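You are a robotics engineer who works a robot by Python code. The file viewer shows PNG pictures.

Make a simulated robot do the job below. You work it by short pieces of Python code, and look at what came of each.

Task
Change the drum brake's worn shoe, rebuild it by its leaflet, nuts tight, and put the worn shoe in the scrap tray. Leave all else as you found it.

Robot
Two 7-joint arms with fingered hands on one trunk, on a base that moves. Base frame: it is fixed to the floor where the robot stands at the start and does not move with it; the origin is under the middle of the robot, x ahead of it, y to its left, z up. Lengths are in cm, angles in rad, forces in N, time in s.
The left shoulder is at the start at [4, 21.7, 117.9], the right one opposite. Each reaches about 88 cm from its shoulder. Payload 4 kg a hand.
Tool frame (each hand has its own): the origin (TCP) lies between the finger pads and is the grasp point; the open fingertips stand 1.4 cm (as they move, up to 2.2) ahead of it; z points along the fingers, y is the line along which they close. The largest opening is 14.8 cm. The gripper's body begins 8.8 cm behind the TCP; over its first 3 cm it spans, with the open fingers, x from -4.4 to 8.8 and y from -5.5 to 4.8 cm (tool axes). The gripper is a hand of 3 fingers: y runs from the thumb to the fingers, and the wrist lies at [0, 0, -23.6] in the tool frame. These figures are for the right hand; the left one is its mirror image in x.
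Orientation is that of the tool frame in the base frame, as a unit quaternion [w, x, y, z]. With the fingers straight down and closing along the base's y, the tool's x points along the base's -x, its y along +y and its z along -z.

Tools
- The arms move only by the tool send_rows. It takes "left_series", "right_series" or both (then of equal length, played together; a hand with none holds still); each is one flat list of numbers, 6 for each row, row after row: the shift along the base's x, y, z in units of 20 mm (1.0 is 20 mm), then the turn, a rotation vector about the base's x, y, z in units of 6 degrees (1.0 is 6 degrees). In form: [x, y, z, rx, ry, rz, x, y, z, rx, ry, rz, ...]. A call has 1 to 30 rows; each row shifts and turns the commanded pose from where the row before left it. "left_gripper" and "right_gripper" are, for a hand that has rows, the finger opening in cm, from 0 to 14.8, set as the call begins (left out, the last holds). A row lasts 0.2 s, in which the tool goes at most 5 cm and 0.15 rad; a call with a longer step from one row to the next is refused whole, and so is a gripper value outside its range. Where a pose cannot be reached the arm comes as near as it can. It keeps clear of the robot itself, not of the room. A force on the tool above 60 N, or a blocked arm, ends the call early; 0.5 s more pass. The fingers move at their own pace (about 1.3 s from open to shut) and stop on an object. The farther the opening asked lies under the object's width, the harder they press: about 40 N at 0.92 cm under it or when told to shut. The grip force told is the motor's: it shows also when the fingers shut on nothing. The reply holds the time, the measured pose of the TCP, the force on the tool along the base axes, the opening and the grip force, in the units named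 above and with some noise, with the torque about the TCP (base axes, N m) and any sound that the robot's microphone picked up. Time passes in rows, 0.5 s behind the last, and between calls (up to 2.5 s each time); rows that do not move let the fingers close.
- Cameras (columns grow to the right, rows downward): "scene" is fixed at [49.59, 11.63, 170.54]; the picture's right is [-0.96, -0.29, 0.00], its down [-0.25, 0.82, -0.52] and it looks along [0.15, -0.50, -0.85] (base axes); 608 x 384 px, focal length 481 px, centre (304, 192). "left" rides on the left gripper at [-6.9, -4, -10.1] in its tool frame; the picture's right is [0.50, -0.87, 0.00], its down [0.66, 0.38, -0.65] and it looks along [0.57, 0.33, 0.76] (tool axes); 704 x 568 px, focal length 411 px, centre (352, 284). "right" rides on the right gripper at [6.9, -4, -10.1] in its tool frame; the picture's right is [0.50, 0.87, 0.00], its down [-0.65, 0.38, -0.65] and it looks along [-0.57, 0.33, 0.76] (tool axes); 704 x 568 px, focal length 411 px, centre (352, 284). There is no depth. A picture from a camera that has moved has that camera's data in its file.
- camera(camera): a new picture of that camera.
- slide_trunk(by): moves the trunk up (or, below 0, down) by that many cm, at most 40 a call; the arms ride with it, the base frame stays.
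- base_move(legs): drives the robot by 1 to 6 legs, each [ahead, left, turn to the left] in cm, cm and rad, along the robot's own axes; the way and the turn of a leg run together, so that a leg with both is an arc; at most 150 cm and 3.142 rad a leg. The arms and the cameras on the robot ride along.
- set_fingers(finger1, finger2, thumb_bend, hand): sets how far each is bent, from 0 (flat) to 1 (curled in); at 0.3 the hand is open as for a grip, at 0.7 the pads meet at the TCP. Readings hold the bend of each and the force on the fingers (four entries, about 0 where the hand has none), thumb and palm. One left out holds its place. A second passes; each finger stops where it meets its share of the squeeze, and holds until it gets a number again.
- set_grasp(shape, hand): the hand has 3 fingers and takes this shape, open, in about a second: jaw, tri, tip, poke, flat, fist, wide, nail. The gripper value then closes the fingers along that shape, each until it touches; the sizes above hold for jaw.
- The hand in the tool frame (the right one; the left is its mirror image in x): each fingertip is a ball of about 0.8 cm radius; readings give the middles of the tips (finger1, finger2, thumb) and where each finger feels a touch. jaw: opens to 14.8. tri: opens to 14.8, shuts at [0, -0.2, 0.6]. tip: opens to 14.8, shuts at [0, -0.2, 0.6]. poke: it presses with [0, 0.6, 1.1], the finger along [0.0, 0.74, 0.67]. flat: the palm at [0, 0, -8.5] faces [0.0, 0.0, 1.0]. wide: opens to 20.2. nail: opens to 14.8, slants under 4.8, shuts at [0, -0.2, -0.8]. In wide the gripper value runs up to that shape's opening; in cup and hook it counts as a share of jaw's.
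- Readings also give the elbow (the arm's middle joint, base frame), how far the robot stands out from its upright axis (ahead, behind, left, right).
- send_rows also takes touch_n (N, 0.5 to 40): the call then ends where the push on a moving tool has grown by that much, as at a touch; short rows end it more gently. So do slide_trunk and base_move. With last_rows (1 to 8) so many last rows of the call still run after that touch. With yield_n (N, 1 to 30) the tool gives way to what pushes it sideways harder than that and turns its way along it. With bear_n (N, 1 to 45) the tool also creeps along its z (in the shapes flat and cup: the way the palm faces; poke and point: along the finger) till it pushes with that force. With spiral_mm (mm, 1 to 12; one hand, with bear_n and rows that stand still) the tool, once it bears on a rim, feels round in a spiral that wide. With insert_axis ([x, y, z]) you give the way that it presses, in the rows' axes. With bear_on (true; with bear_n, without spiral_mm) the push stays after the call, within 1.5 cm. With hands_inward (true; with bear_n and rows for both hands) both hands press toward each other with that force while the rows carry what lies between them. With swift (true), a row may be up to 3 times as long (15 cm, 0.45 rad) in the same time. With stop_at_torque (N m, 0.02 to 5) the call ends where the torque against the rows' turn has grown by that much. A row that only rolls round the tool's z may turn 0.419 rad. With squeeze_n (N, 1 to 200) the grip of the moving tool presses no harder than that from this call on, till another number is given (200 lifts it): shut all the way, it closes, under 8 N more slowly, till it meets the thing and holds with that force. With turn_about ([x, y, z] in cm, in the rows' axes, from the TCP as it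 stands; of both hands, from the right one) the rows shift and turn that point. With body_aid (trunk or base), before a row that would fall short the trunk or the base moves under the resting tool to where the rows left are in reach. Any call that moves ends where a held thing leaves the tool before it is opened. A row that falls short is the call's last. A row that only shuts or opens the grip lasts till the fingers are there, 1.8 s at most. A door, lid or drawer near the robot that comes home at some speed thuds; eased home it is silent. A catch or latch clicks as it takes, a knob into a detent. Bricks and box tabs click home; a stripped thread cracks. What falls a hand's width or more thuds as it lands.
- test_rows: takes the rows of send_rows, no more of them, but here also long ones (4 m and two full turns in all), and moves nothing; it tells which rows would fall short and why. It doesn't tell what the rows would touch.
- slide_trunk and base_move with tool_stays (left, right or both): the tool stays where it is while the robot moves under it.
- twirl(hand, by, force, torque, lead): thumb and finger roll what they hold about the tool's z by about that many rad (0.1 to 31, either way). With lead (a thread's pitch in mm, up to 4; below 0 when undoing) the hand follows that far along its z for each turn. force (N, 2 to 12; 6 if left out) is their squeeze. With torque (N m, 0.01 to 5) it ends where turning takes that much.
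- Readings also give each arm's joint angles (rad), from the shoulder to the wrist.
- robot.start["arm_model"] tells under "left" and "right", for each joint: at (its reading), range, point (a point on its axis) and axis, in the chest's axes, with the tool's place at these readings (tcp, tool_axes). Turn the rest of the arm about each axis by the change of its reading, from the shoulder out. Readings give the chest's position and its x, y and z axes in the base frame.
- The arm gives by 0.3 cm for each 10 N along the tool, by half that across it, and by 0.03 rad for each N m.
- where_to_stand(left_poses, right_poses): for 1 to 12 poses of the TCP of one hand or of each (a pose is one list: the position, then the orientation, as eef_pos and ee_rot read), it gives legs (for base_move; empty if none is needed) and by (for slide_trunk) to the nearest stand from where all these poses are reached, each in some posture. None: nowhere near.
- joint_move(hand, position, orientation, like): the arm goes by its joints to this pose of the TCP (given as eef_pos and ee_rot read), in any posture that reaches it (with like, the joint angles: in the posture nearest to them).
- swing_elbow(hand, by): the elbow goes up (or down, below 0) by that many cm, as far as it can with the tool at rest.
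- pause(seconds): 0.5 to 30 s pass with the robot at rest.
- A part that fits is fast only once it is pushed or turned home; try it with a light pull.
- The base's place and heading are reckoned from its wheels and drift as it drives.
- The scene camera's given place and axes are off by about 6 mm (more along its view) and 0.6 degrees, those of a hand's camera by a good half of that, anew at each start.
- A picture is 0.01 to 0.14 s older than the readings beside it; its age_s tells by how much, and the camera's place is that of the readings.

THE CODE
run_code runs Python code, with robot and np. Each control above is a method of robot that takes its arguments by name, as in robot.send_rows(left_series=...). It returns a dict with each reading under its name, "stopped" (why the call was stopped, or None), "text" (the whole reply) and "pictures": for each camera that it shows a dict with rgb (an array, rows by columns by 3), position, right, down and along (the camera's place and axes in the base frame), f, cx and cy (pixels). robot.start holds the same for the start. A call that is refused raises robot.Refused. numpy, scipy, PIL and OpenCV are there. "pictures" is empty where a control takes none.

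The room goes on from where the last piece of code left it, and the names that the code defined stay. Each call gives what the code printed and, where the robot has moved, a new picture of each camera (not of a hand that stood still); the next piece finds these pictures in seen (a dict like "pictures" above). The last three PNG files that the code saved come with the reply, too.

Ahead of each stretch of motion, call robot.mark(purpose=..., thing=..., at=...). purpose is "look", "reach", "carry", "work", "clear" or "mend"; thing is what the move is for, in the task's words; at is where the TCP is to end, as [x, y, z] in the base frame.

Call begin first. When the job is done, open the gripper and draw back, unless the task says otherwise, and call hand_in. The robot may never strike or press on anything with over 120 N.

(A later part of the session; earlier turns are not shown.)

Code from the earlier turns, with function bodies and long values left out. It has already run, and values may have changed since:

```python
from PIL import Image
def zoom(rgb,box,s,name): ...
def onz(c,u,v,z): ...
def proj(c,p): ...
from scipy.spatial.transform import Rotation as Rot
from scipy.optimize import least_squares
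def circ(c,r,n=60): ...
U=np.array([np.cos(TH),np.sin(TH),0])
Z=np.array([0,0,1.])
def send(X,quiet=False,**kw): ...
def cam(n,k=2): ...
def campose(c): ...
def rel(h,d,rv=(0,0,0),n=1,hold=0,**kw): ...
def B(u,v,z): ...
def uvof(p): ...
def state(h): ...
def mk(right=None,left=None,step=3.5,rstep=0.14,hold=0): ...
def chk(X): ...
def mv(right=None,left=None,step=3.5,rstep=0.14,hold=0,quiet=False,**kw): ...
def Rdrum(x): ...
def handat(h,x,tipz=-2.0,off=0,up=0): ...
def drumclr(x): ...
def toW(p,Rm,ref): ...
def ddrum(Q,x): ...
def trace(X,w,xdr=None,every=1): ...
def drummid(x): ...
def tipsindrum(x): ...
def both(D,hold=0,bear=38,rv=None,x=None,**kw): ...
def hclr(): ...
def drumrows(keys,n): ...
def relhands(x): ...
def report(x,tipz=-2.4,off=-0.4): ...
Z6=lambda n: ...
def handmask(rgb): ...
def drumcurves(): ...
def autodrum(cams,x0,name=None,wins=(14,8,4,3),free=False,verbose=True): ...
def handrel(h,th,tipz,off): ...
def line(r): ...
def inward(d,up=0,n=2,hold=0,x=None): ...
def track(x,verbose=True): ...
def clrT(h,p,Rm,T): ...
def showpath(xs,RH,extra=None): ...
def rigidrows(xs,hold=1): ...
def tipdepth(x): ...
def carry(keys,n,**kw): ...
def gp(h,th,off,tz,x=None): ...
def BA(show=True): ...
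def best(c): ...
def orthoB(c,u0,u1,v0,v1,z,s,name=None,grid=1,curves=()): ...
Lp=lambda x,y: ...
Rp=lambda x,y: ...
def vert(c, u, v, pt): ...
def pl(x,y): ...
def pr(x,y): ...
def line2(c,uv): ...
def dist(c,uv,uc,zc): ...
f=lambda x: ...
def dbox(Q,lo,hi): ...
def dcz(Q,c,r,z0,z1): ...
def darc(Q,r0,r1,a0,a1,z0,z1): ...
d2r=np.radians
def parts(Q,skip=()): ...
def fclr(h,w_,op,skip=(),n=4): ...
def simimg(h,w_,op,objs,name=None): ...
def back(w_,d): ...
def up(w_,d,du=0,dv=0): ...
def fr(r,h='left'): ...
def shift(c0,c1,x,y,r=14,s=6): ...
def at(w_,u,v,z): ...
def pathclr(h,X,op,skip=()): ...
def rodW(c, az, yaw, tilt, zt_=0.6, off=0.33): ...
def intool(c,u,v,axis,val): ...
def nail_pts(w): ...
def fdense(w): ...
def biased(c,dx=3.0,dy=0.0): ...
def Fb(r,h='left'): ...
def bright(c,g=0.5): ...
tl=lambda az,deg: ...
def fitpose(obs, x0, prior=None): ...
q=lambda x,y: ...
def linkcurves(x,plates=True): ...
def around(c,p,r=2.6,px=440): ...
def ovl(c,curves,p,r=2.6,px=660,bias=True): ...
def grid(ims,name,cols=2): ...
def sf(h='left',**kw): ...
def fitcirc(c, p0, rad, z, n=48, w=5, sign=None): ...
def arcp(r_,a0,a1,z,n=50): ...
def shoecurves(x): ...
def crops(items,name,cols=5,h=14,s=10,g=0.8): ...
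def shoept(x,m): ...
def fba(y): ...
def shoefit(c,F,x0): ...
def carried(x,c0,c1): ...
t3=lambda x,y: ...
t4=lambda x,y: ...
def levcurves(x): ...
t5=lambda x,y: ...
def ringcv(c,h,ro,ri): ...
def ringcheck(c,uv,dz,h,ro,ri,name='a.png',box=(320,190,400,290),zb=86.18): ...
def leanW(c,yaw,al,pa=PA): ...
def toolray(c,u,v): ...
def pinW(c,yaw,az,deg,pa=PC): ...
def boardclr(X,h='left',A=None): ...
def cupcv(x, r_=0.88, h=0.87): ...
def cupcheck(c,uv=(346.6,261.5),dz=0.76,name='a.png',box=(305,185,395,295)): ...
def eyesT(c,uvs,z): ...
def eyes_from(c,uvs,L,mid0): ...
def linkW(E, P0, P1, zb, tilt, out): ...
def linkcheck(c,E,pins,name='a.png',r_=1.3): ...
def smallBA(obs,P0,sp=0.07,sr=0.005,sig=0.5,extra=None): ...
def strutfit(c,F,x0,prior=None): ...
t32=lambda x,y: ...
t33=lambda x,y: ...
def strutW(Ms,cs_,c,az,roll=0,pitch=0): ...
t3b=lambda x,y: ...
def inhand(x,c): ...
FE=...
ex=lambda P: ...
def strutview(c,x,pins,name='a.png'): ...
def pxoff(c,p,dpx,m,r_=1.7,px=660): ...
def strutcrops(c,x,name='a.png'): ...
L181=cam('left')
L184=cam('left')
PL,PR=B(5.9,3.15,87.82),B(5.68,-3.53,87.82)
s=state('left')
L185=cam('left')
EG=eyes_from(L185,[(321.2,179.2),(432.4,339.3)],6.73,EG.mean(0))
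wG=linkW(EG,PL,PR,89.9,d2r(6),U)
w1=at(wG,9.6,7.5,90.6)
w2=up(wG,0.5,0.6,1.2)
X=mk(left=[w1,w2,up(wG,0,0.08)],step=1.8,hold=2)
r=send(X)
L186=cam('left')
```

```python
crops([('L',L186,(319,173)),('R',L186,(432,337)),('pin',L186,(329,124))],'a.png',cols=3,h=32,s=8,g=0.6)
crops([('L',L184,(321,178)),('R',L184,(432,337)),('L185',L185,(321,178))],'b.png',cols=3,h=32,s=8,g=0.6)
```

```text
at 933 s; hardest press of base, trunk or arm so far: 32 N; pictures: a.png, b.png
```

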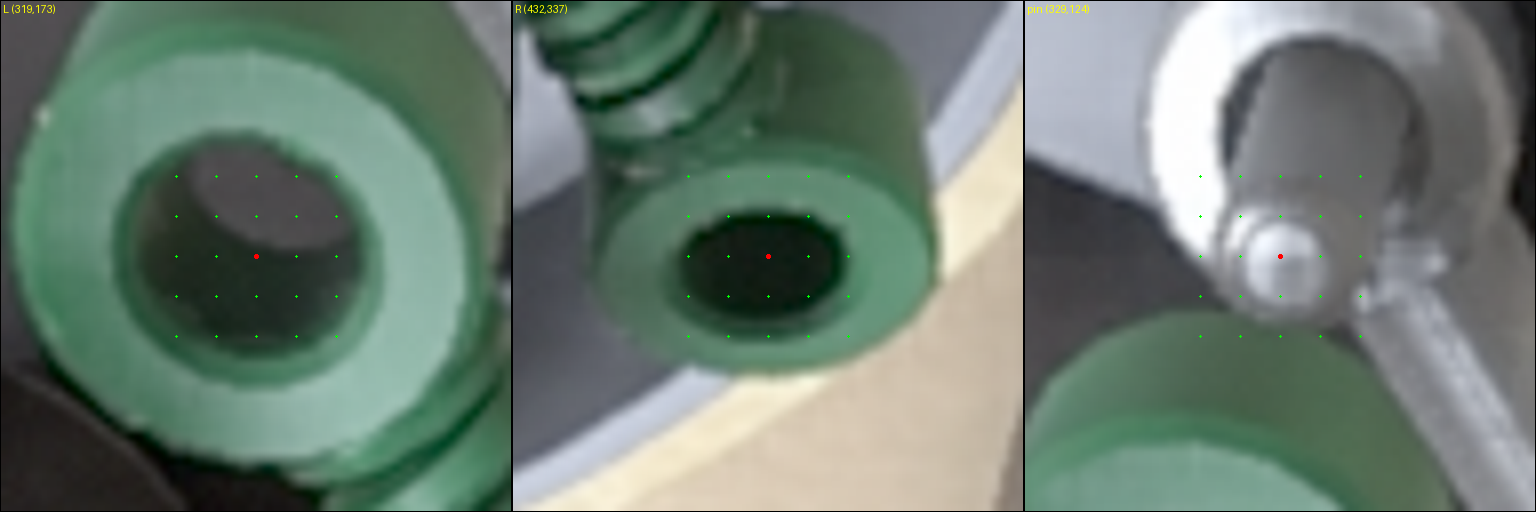

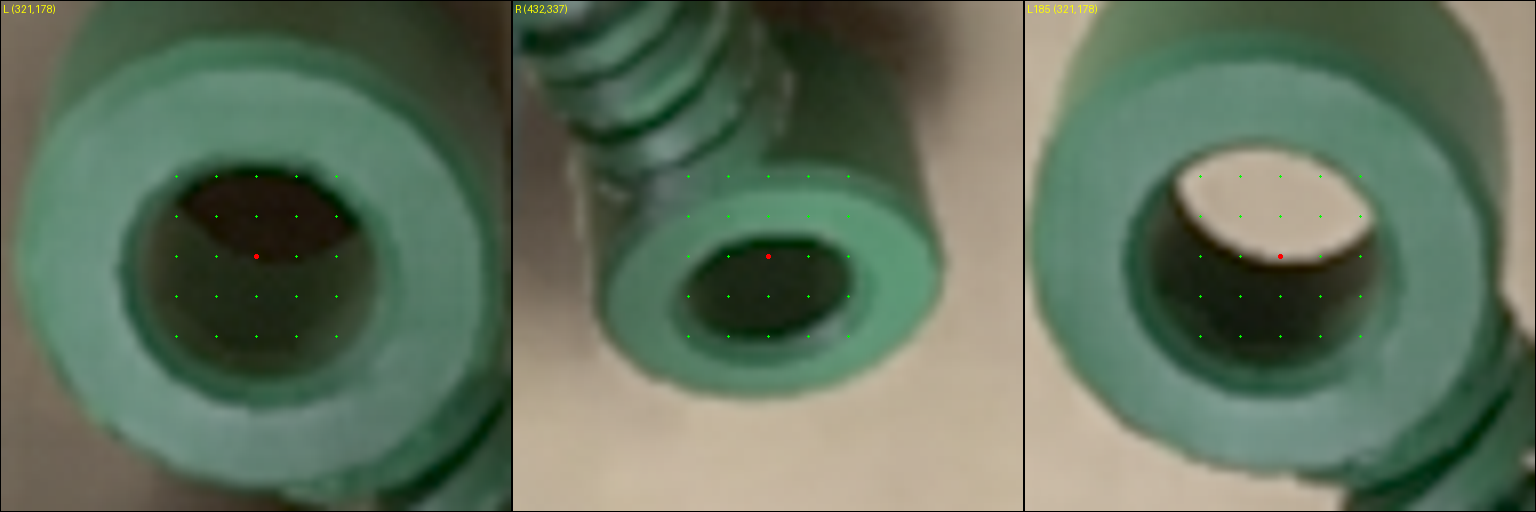

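```python
def linkfit(c,uL,uR,bL,c0,L=6.73,sp=(0.04,0.05,0.3)):
    cb=biased(c);p,Rm=campose(c)
    def pts(x):
        Rr=Rot.from_rotvec(x[3:]).as_matrix();return x[:3]+np.array([(-L/2,0,-.4),(L/2,0,-.4),(-L/2,0,.4),(L/2,0,.4)])@Rr.T
    def f(x):
        Q=p+pts(x)@Rm.T;e=list(proj(cb,Q[0])-uL)+list(proj(cb,Q[1])-uR)
        if bL is not None: e+=list((proj(cb,Q[2])-proj(cb,Q[0])-bL)*0.7)
        return np.r_[np.array(e)/0.5,(x[:3]-c0)/np.array(sp),x[3:]/0.2]
    so=least_squares(f,np.r_[c0,0,0,0]);print('tool',so.x[:3].round(2),np.degrees(so.x[3:]).round(1),so.fun.round(1))
    Q=p+pts(so.x)@Rm.T;print('tops',[uvof(q).round(2) for q in Q[:2]],'bottoms',[uvof(q).round(2) for q in Q[2:]]);return so.x,Q
xg0,Q0=linkfit(L184,(321.5,180.9),(432.4,342.2),np.array([19,-119])/8,np.array([-0.2,-0.62,-0.48]),sp=(0.3,0.3,0.03))
xg,Q=linkfit(L186,(317.9,173.25),(430.8,339),np.array([50,-111])/8,xg0[:3]+[0,0.04,0.12],sp=(0.06,0.05,0.1))
cb=biased(L186);print('pin',uvof(onz(cb,329.4,125,87.8)).round(2))
cb=biased(L181);print('L181 pins',uvof(onz(cb,302.2,177.8,87.8)).round(2),uvof(onz(cb,407.2,332,87.8)).round(2))
```

```text
tool [-0.18 -0.63 -0.49] [ 0.9  0.7 -0.4] [ 0.1  0.1 -0.1 -0.2  0.5  0.8  0.1 -0.  -0.3  0.1  0.1 -0. ]
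tops [array([13.28, 19.55, 84.03]), array([13.17, 12.82, 84.1 ])] bottoms [array([13.29, 19.54, 83.23]), array([13.19, 12.81, 83.3 ])]
tool [-0.24 -0.62 -0.26] [ 6.8  3.3 -1.3] [ 0.   0.2 -0.1  0.1 -0.1  0.2 -0.9 -0.5  1.1  0.6  0.3 -0.1]
tops [array([ 5.86,  3.04, 90.34]), array([ 5.77, -3.67, 90.76])] bottoms [array([ 5.87,  2.99, 89.54]), array([ 5.78, -3.72, 89.97])]
pin [ 5.89  3.2  87.8 ]
L181 pins [ 5.99  3.22 87.8 ] [ 5.88 -3.33 87.8 ]
at 933 s; hardest press of base, trunk or arm so far: 32 N; pictures: none, as the robot has not moved
```

```python
s=state('left');p0,_=campose(L186);print(uvof(s[:3]).round(2),uvof(p0).round(2))
dv=0.26-0.5*(uvof(s[:3])[1]-uvof(p0)[1])
w1=up(s,-1.45,-0.01,dv);w1[3]-=d2r(0.5);w1[4:]+=U*d2r(3)
w2=up(w1,-0.85)
X1=mk(left=[w1],step=0.5);X={'left':np.r_[X1['left'],np.tile([0,0,-0.85/2/4,0,0,0],(4,1))]};print(len(X['left']))
r=send(X,touch_n=2.5);fr(r,'left')
L187=cam('left')
zoom(bright(L187,0.6)['rgb'],(250,100,490,380),4,'a.png')
```

```text
[ 5.2  -0.35 89.94] [ 5.17 -0.55 89.97]
8
t=935.2 stop=stopped in row 8 (left hand): the force on the tool changed by as much as was asked; the commanded pose now lies on the row's line, as far along as the tool got
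 left p=[73.79, -37.26, 87.84] yaw=1.429 z=[-0.102, 0.06, -0.993] F=[0.1, -0.6, -1.2] T=[0.01, 0.0, -0.01] w=0.74 gf=5.4 ff=[5.7, 6.8, 0.0, 0.1, 5.5, 0.1]
  >> left_touch: [[-0.17, 0.19, -0.3], [0.22, 0.23, -0.28], [-0.02, -1.02, -0.44]]
  >> hardest press of base, trunk or arm so far: 32 N
  >> stops so far: 1, the hardest at 89 N
t 935.2 p [ 5.21 -0.35 87.84] Fm [ 0.2 -0.6 -1.2] w 0.74 gf 5.4 ff [5.7, 6.8, 0.0, 0.1, 5.5, 0.1] tips [[-0.69, 0.39, -0.78], [0.65, 0.41, -0.84], [0.04, -1.5, -0.84]] touch [[-0.17, 0.19, -0.3], [0.22, 0.23, -0.28], [-0.02, -1.02, -0.44]] stopped in row 8 (left hand): the force on the tool changed by as much as was asked; the commanded pose now lies on the row's line, as far along as the tool got
at 935 s; hardest press of base, trunk or arm so far: 32 N; pictures: scene, left, a.png
```

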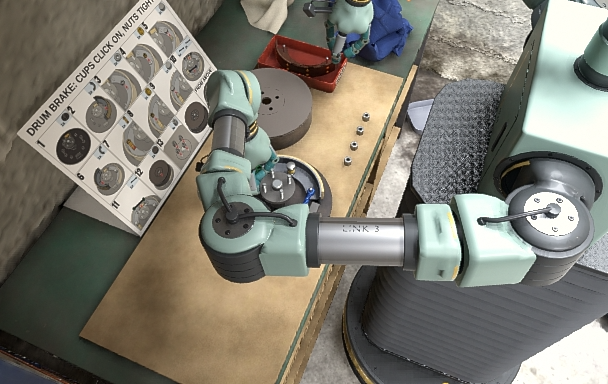

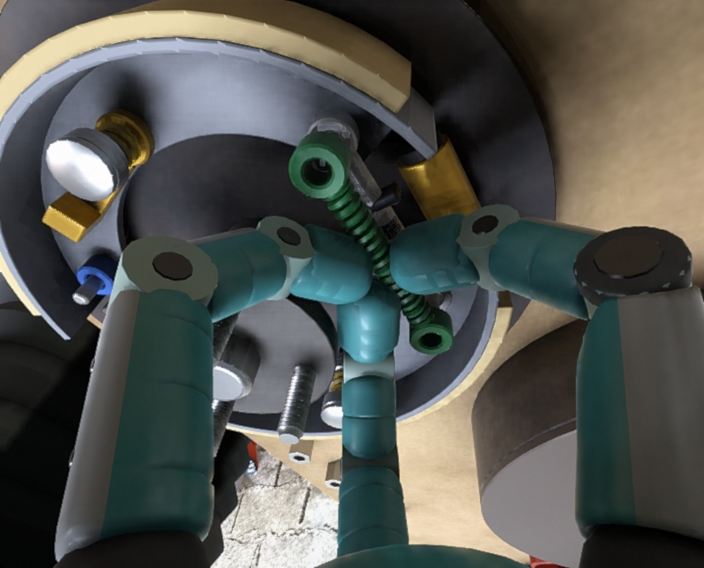

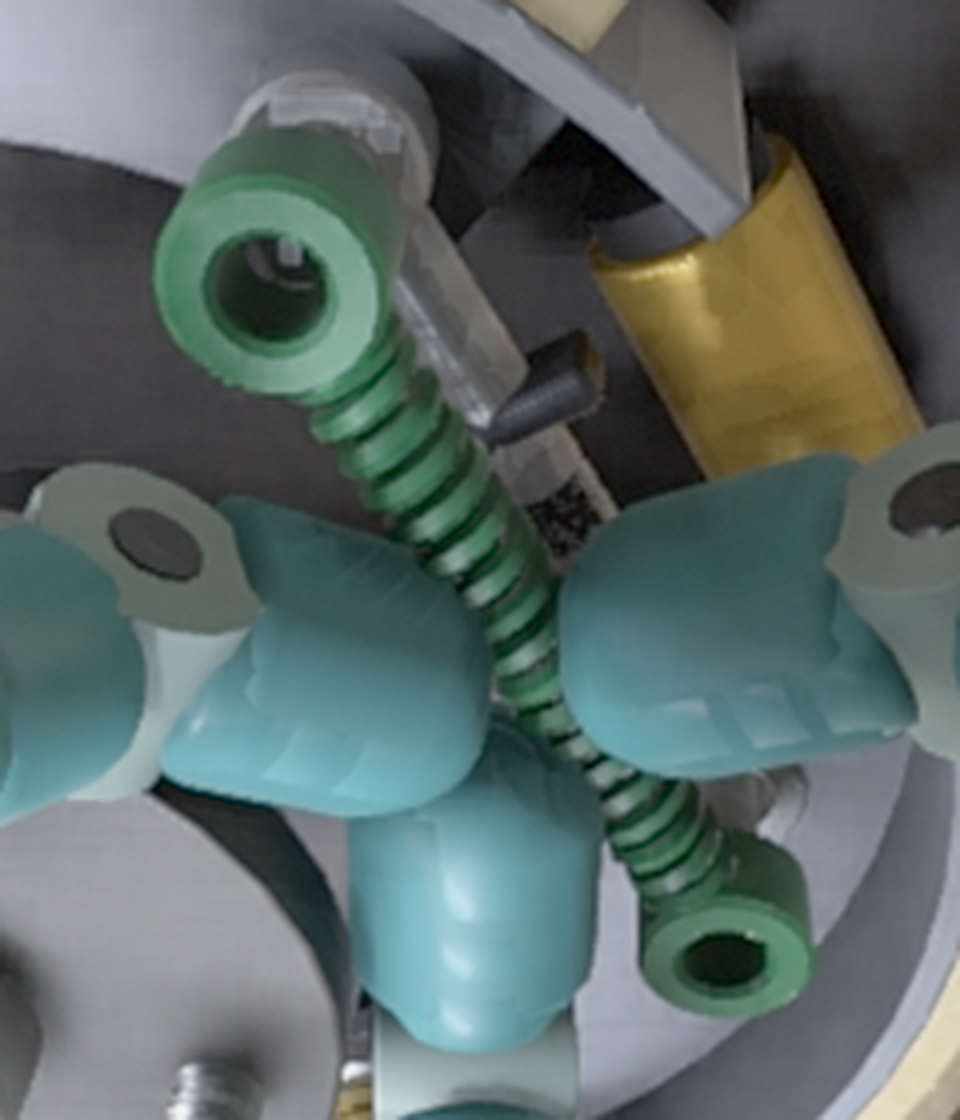

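```python
crops([('L',L187,(319,172)),('R',L187,(432,330))],'a.png',cols=2,h=46,s=8,g=0.5)
xg7,Q=linkfit(L187,(317.2,173.3),(430.5,340.3),np.array([52,-111])/8,xg[:3],sp=(0.06,0.05,0.1))
cb=biased(L187);PL7=onz(cb,323,162.5,87.8);print(uvof(PL7))
PR7=B(*(uvof(PL7)+[-0.15,-6.6,0]))
cv=[circ(PL7,0.17),circ(PR7,0.17),circ(PR7-Z*1.15,0.29),circ(PR7-Z*1.15,0.7),circ(PL7-Z*1.15,0.7)]+[circ(q,0.37) for q in Q]
grid([ovl(L187,cv,Q[2],r=1.6),ovl(L187,cv,Q[3],r=1.6)],'b.png',2)
```

```text
tool [-0.25 -0.61 -0.29] [ 7.3  3.8 -1.3] [ 0.1  0.1  0.  -0.1  0.1  0.3 -0.1  0.2 -0.3  0.6  0.3 -0.1]
tops [array([ 5.83,  3.28, 88.4 ]), array([ 5.65, -3.44, 88.53])] bottoms [array([ 5.85,  3.27, 87.6 ]), array([ 5.67, -3.46, 87.73])]
[ 5.87  3.27 87.8 ]
at 935 s; hardest press of base, trunk or arm so far: 32 N; pictures: a.png, b.png
```

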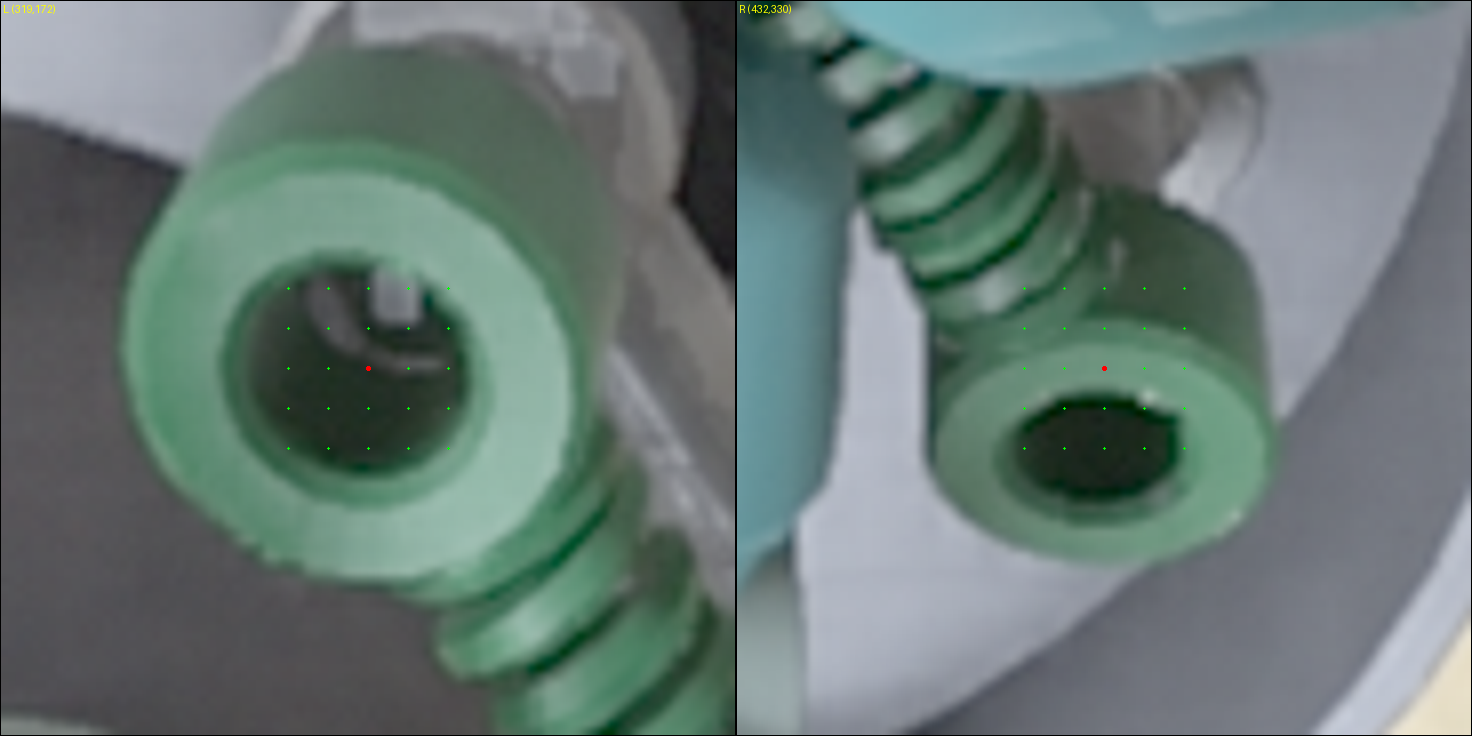

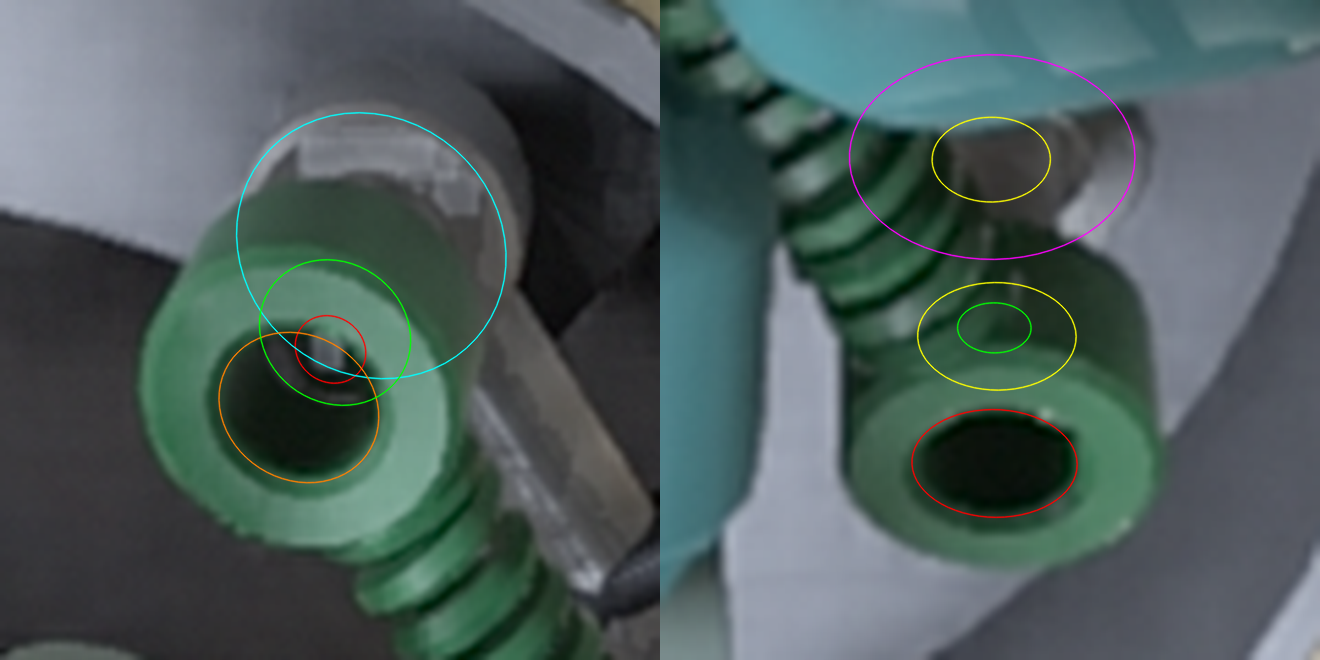

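```python
s=state('left');w1=up(s,-0.12,0.08,0.1);w2=up(w1,-0.55)
r=mv(left=[w1,w2],step=0.15,touch_n=3.5);fr(r,'left')
L188=cam('left')
zoom(bright(L188,0.6)['rgb'],(250,100,490,380),4,'a.png')
```

```text
t=936.9 stop=None
 left p=[74.01, -37.13, 87.33] yaw=1.429 z=[-0.099, 0.062, -0.993] F=[-0.5, -0.4, 2.5] T=[-0.03, -0.02, 0.0] w=0.74 gf=5.8 ff=[6.7, 8.5, 0.0, 0.0, 5.6, 0.1]
  >> left_touch: [[-0.18, 0.32, -0.17], [0.28, 0.16, -0.4], [-0.09, -1.0, -0.39]]
  >> hardest press of base, trunk or arm so far: 32 N
  >> stops so far: 1, the hardest at 89 N
t 936.9 p [ 5.42 -0.2  87.33] Fm [-0.5 -0.4  2.5] w 0.74 gf 5.8 ff [6.7, 8.5, 0.0, 0.0, 5.6, 0.1] tips [[-0.69, 0.39, -0.78], [0.65, 0.41, -0.84], [0.04, -1.5, -0.84]] touch [[-0.18, 0.32, -0.17], [0.28, 0.16, -0.4], [-0.09, -1.0, -0.39]]
at 937 s; hardest press of base, trunk or arm so far: 32 N; pictures: scene, left, a.png
```

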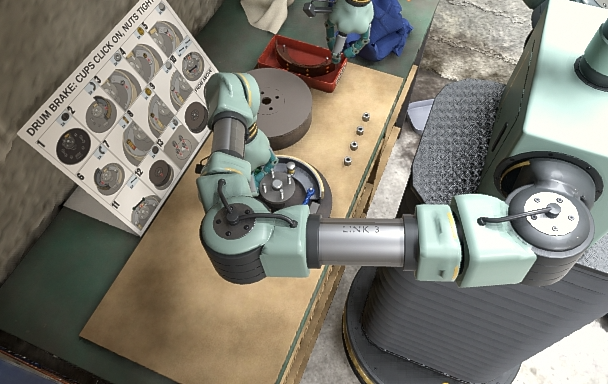

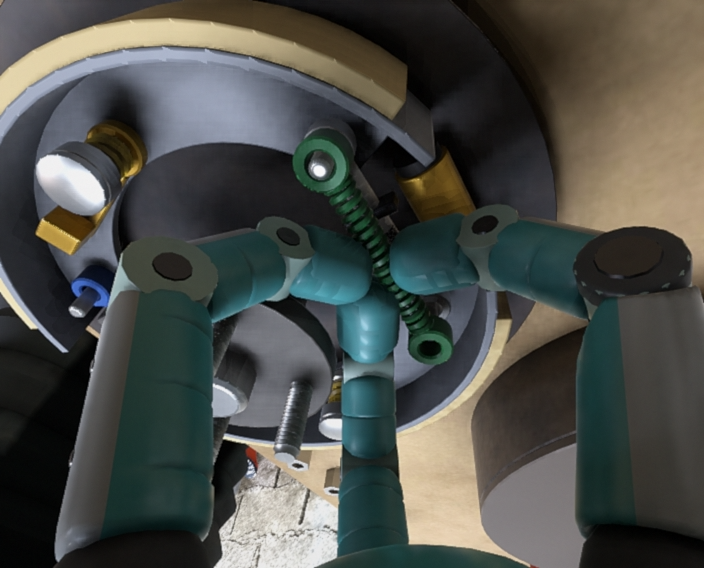

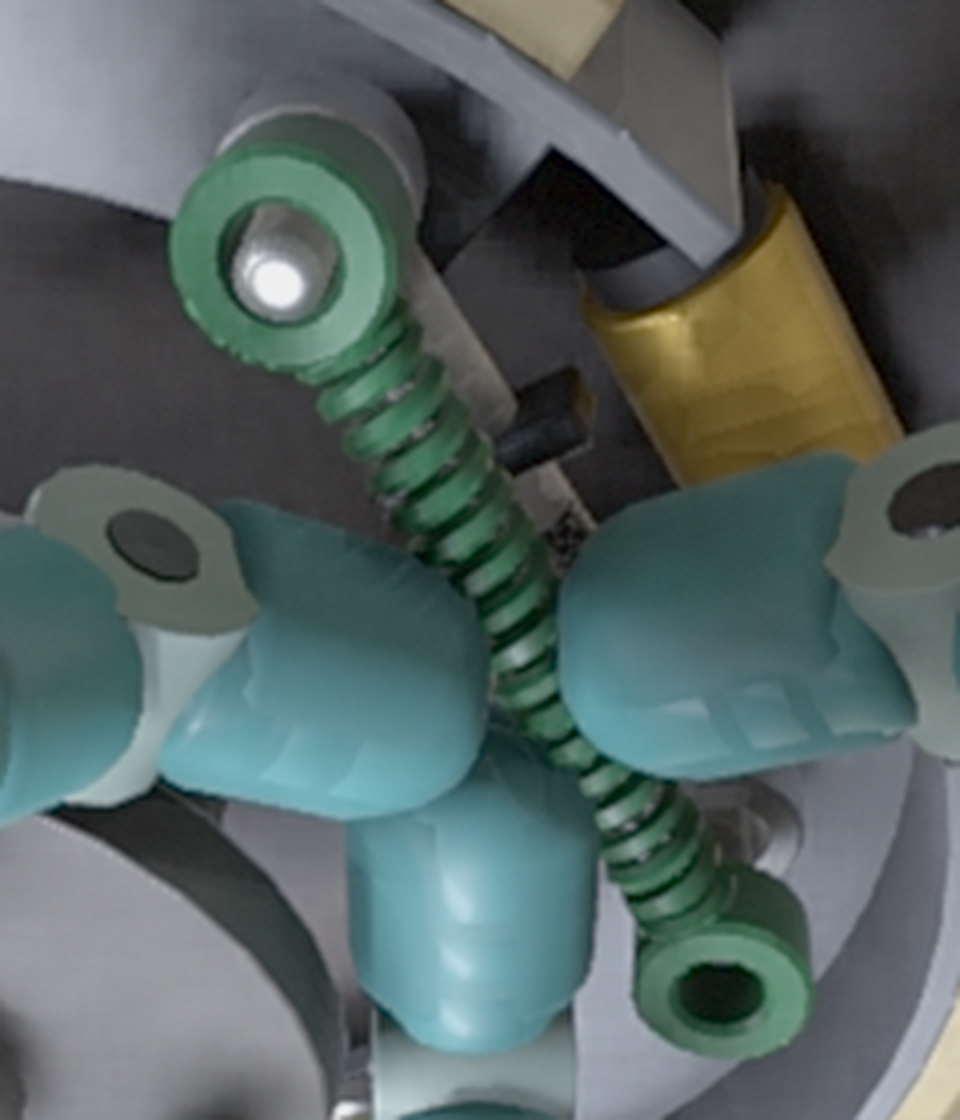

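```python
crops([('L',L188,(320,165)),('R',L188,(432,330))],'a.png',cols=2,h=46,s=8,g=0.5)
xg8,Q=linkfit(L188,(320.3,165.5),(429.8,348),None,xg7[:3],sp=(0.06,0.05,0.1))
cb=biased(L188);PL8=onz(cb,319.3,171,87.8);print(uvof(PL8))
PR8=B(*(uvof(PL8)+[-0.15,-6.6,0]))
cv=[circ(PL8,0.17),circ(PR8,0.17),circ(PR8-Z*1.15,0.29),circ(PR8-Z*1.15,0.7),circ(PL8-Z*1.15,0.7)]+[circ(q,0.37) for q in Q]
grid([ovl(L188,cv,Q[2],r=1.6),ovl(L188,cv,Q[3],r=1.6)],'b.png',2)
```

```text
tool [-0.25 -0.6  -0.3 ] [ 3.8 10.4 -0.6] [ 0.   0.   0.  -0.  -0.1  0.2 -0.1  0.3  0.9 -0. ]
tops [array([ 6.08,  3.4 , 87.57]), array([ 5.89, -3.27, 88.47])] bottoms [array([ 6.05,  3.29, 86.78]), array([ 5.85, -3.38, 87.68])]
[ 6.07  3.36 87.8 ]
at 937 s; hardest press of base, trunk or arm so far: 32 N; pictures: a.png, b.png
```

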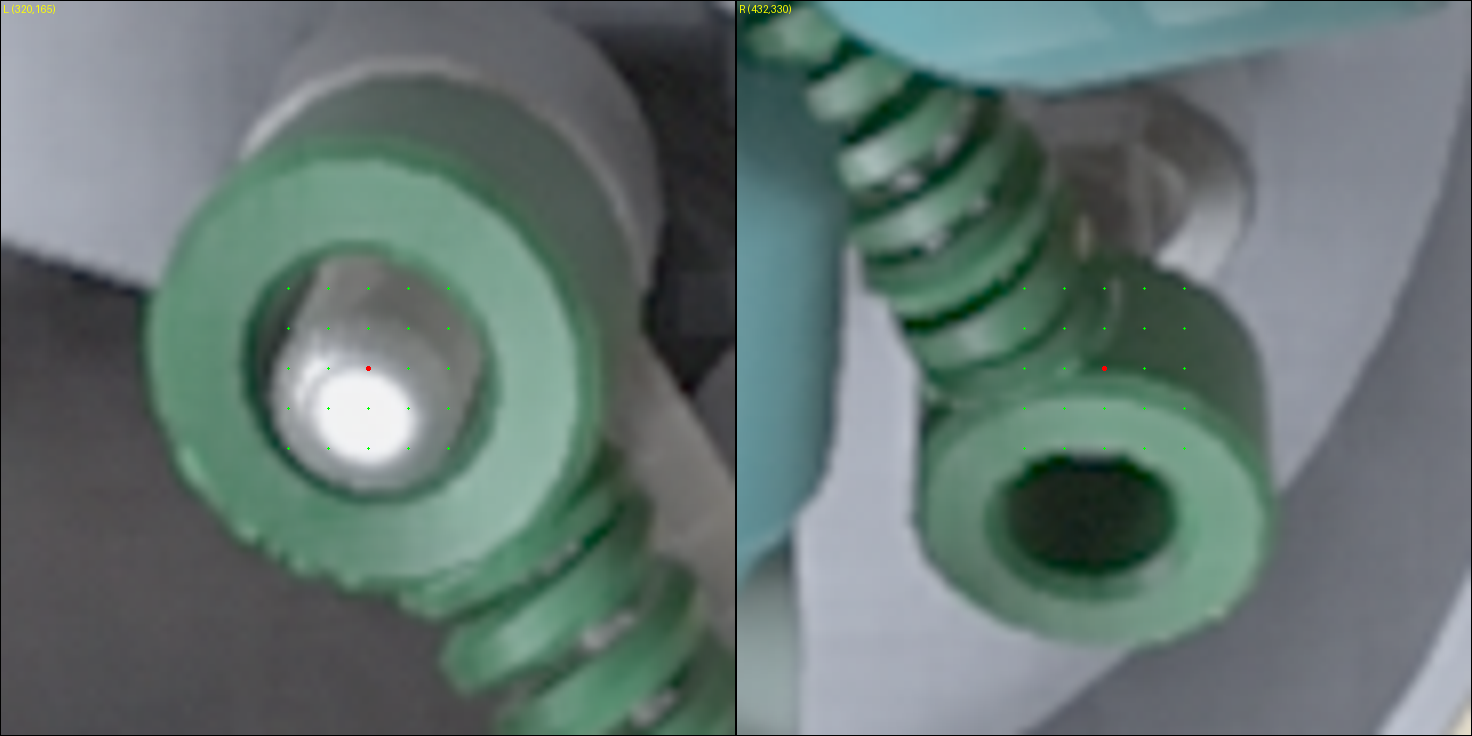

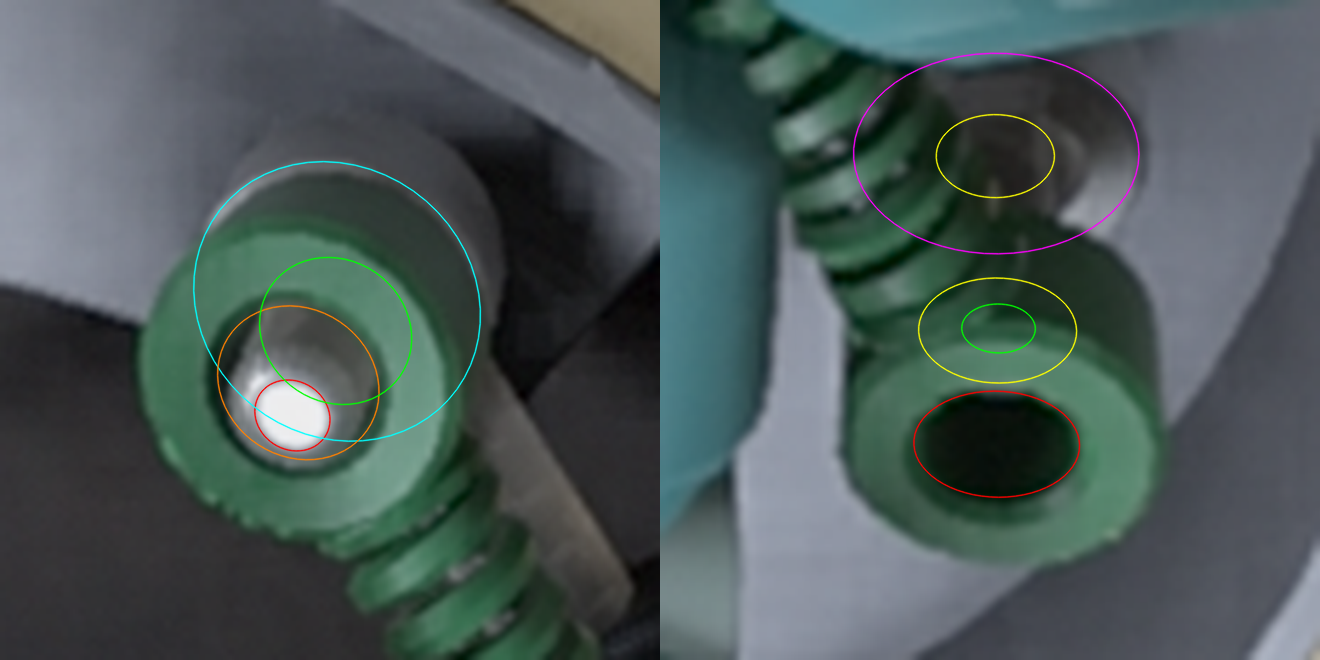

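```python
s=state('left');w1=up(s,-0.4,0.02,0.13);w1[4:]+=U*d2r(2);w1[3]+=d2r(0.5)
robot.mark(purpose='work',thing='green return spring',at=[float(a) for a in w1[:3]])
r=mv(left=[w1],step=0.1,hold=1,touch_n=6);fr(r,'left')
L189=cam('left')
zoom(bright(L189,0.6)['rgb'],(250,100,490,380),4,'a.png')
```

```text
t=938.5 stop=None
 left p=[73.93, -36.98, 86.9] yaw=1.439 z=[-0.1, 0.09, -0.991] F=[-1.8, -1.6, 1.0] T=[-0.01, -0.01, -0.07] w=0.74 gf=6.1 ff=[0.0, 8.4, 0.0, 0.0, 5.0, 0.1]
  >> left_touch: [-, [0.3, 0.07, -0.22], [-0.12, -1.04, -0.34]]
  >> hardest press of base, trunk or arm so far: 32 N
  >> stops so far: 1, the hardest at 89 N
t 938.5 p [ 5.32 -0.06 86.9 ] Fm [-1.6 -1.8  1. ] w 0.74 gf 6.1 ff [0.0, 8.4, 0.0, 0.0, 5.0, 0.1] tips [[-0.69, 0.39, -0.78], [0.65, 0.41, -0.84], [0.04, -1.5, -0.84]] touch [None, [0.3, 0.07, -0.22], [-0.12, -1.04, -0.34]]
at 938 s; hardest press of base, trunk or arm so far: 32 N; pictures: scene, left, a.png
```

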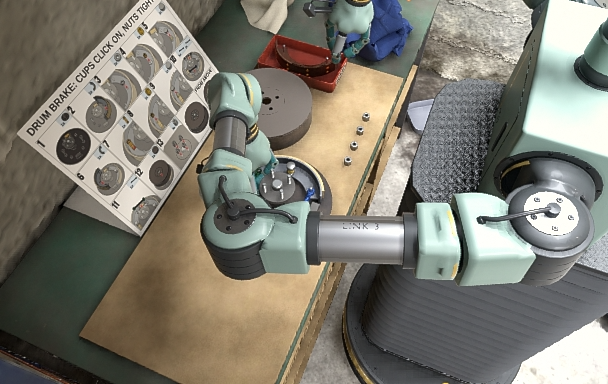

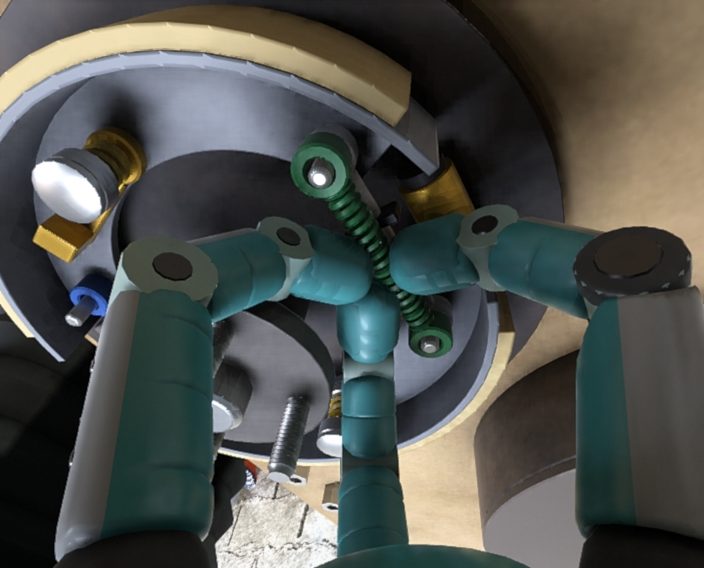

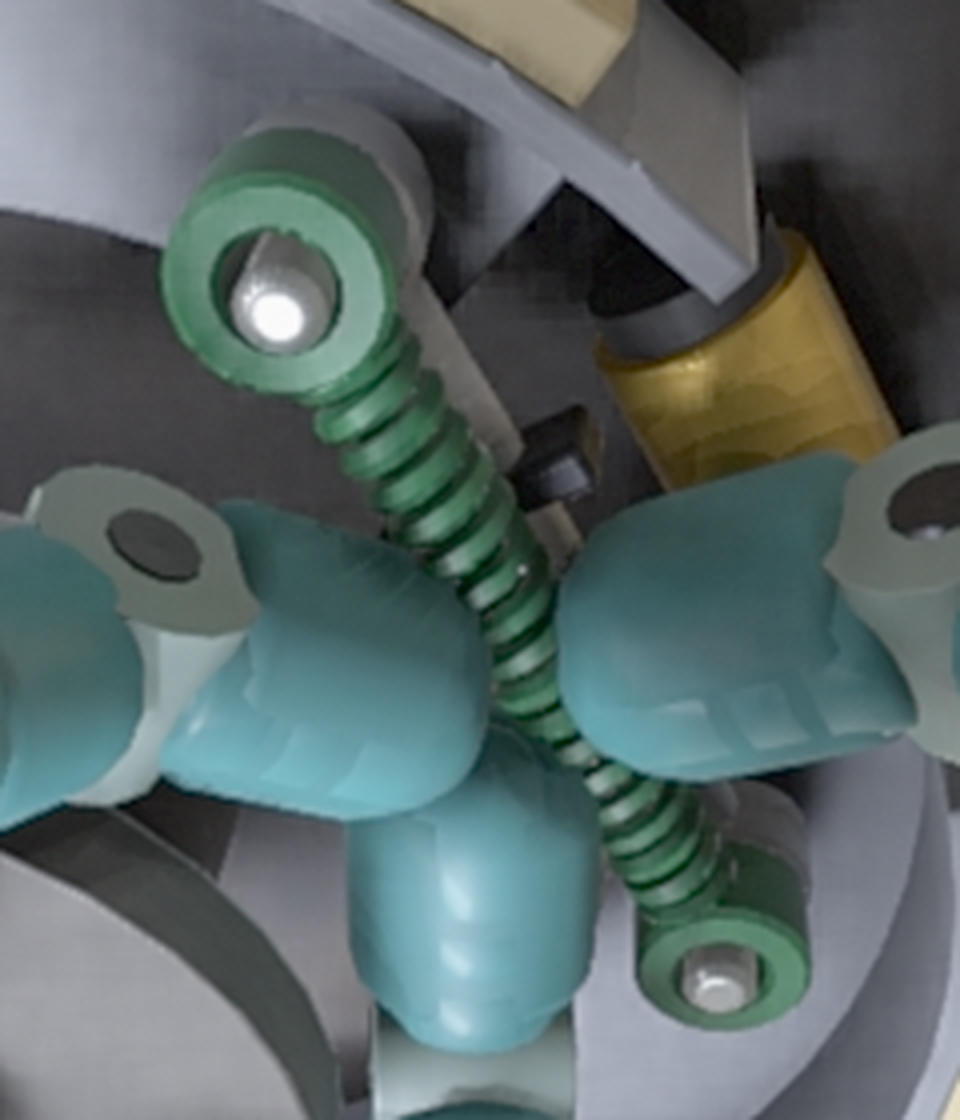

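```python
s=state('left');w1=up(s,-0.15,-0.04,-0.3)
r=mv(left=[w1],step=0.1,hold=1,touch_n=6);fr(r,'left')
L190=cam('left')
FE.update(pL=(5.88,3.15,87.8),pR=(5.7,-3.55,87.8))
it=[]
for n in ['L187','L189','L190']:
    c=globals()[n];cb=biased(c)
    for k in ('pL','pR','cupR','sFR','pNL'):
        uv=proj(cb,B(*FE[k]));it.append((n+' '+k,c,np.clip(uv,(0,0),(703,567))))
crops(it,'a.png',cols=5,h=20,s=6)
```

```text
t=940.1 stop=None
 left p=[73.73, -37.21, 86.69] yaw=1.437 z=[-0.099, 0.089, -0.991] F=[1.0, 1.2, 2.4] T=[-0.04, -0.05, 0.01] w=0.59 gf=4.8 ff=[0.0, 0.0, 0.0, 0.0, 8.7, 0.0]
  >> left_touch: [-, -, [0.02, -1.1, -0.42]]
  >> hardest press of base, trunk or arm so far: 32 N
  >> stops so far: 1, the hardest at 89 N
t 940.1 p [ 5.15 -0.31 86.69] Fm [0.9 1.3 2.4] w 0.59 gf 4.8 ff [0.0, 0.0, 0.0, 0.0, 8.7, 0.0] tips [[-0.61, 0.34, -0.95], [0.45, 0.29, -0.83], [-0.04, -1.46, -0.87]] touch [None, None, [0.02, -1.1, -0.42]]
at 940 s; hardest press of base, trunk or arm so far: 32 N; pictures: scene, a.png
```

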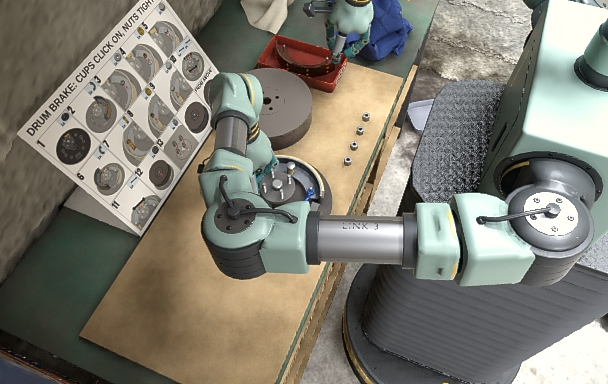

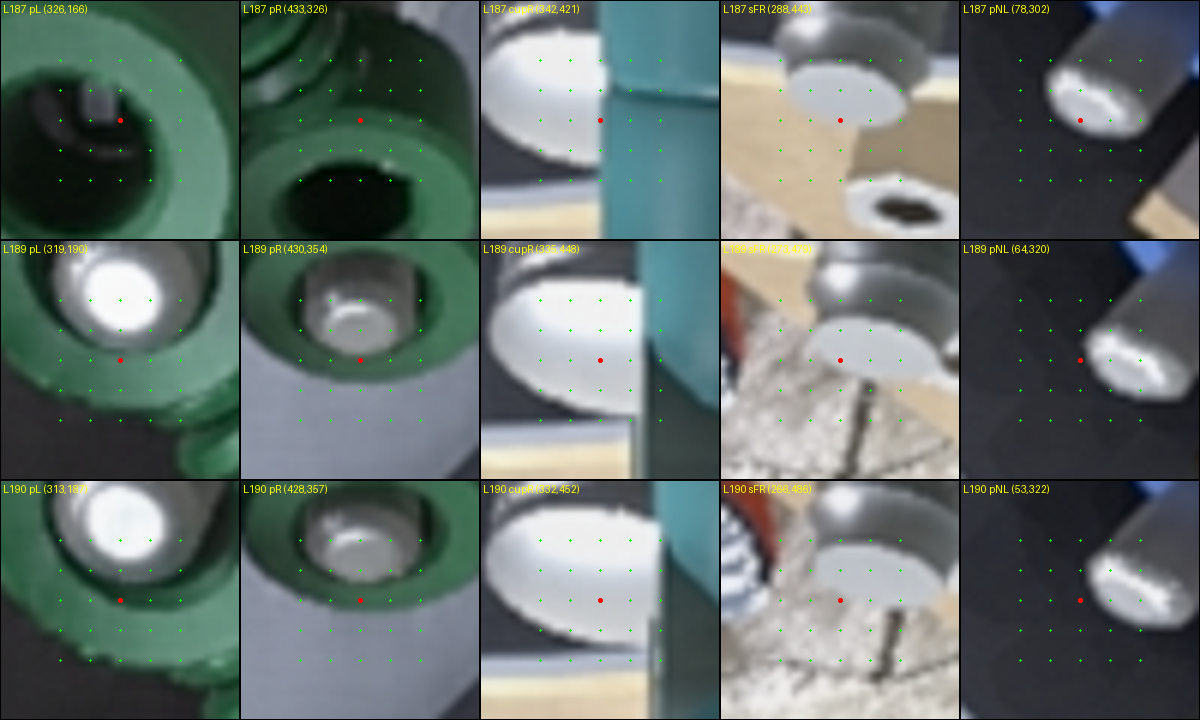

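```python
zoom(bright(L190,0.6)['rgb'],(250,100,520,390),4,'a.png')
Image.fromarray(np.asarray(L190['rgb']).astype(np.uint8)).save('b.png')
```

```text
at 940 s; hardest press of base, trunk or arm so far: 32 N; pictures: a.png, b.png
```

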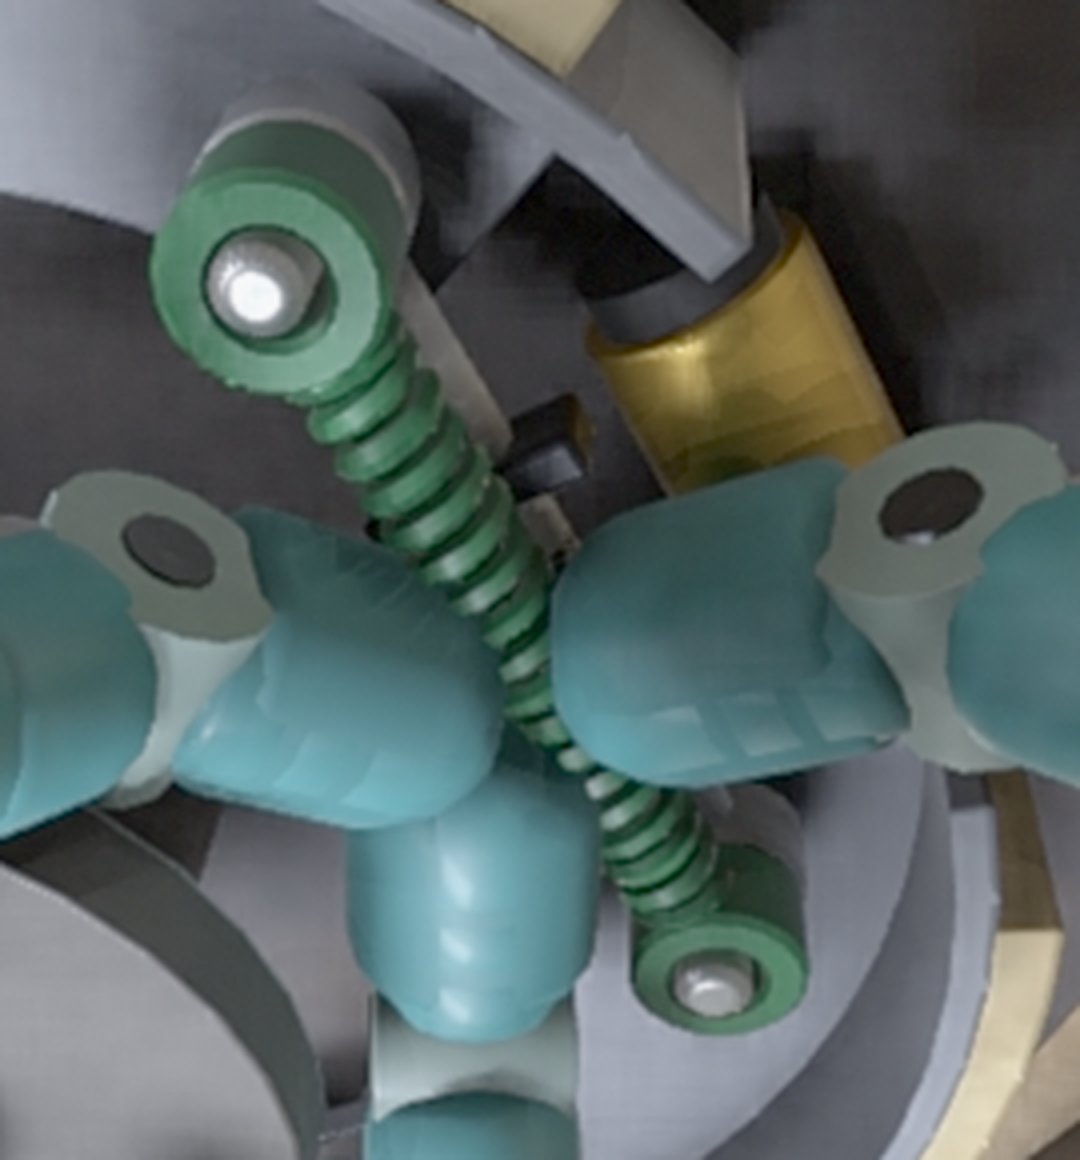

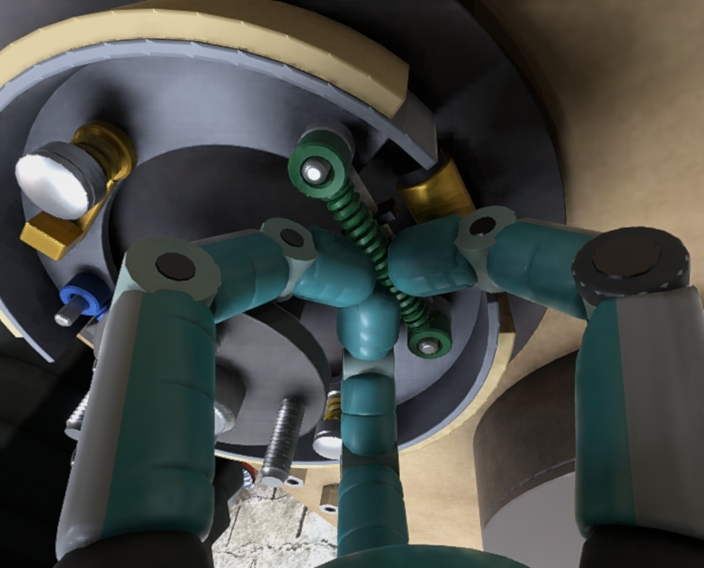

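```python
s=state('left');w1=up(s,0.05,-0.03,-0.27)
r=mv(left=[w1],step=0.1,hold=1,touch_n=6);fr(r,'left')
L191=cam('left')
it=[]
for n in ['L190','L191']:
    c=globals()[n];cb=biased(c)
    for k in ('pL','pR','cupR','sFR','pNL'):
        uv=proj(cb,B(*FE[k]));it.append((n+' '+k,c,np.clip(uv,(0,0),(703,567))))
crops(it,'a.png',cols=5,h=20,s=6)
```

```text
t=941.4 stop=None
 left p=[73.81, -37.31, 86.59] yaw=1.436 z=[-0.097, 0.09, -0.991] F=[0.9, 1.0, -0.6] T=[0.0, 0.01, 0.03] w=0.58 gf=4.9 ff=[0.5, 0.0, 0.1, 0.0, 6.2, 0.0]
  >> left_touch: [[-2.47, 2.37, -2.02], -, [-0.08, -1.02, -0.44]]
  >> hardest press of base, trunk or arm so far: 32 N
  >> stops so far: 1, the hardest at 89 N
t 941.4 p [ 5.23 -0.4  86.59] Fm [ 0.8  1.1 -0.6] w 0.58 gf 4.9 ff [0.5, 0.0, 0.1, 0.0, 6.2, 0.0] tips [[-0.61, 0.34, -0.95], [0.45, 0.29, -0.83], [-0.04, -1.46, -0.87]] touch [[-2.47, 2.37, -2.02], None, [-0.08, -1.02, -0.44]]
at 941 s; hardest press of base, trunk or arm so far: 32 N; pictures: scene, a.png
```

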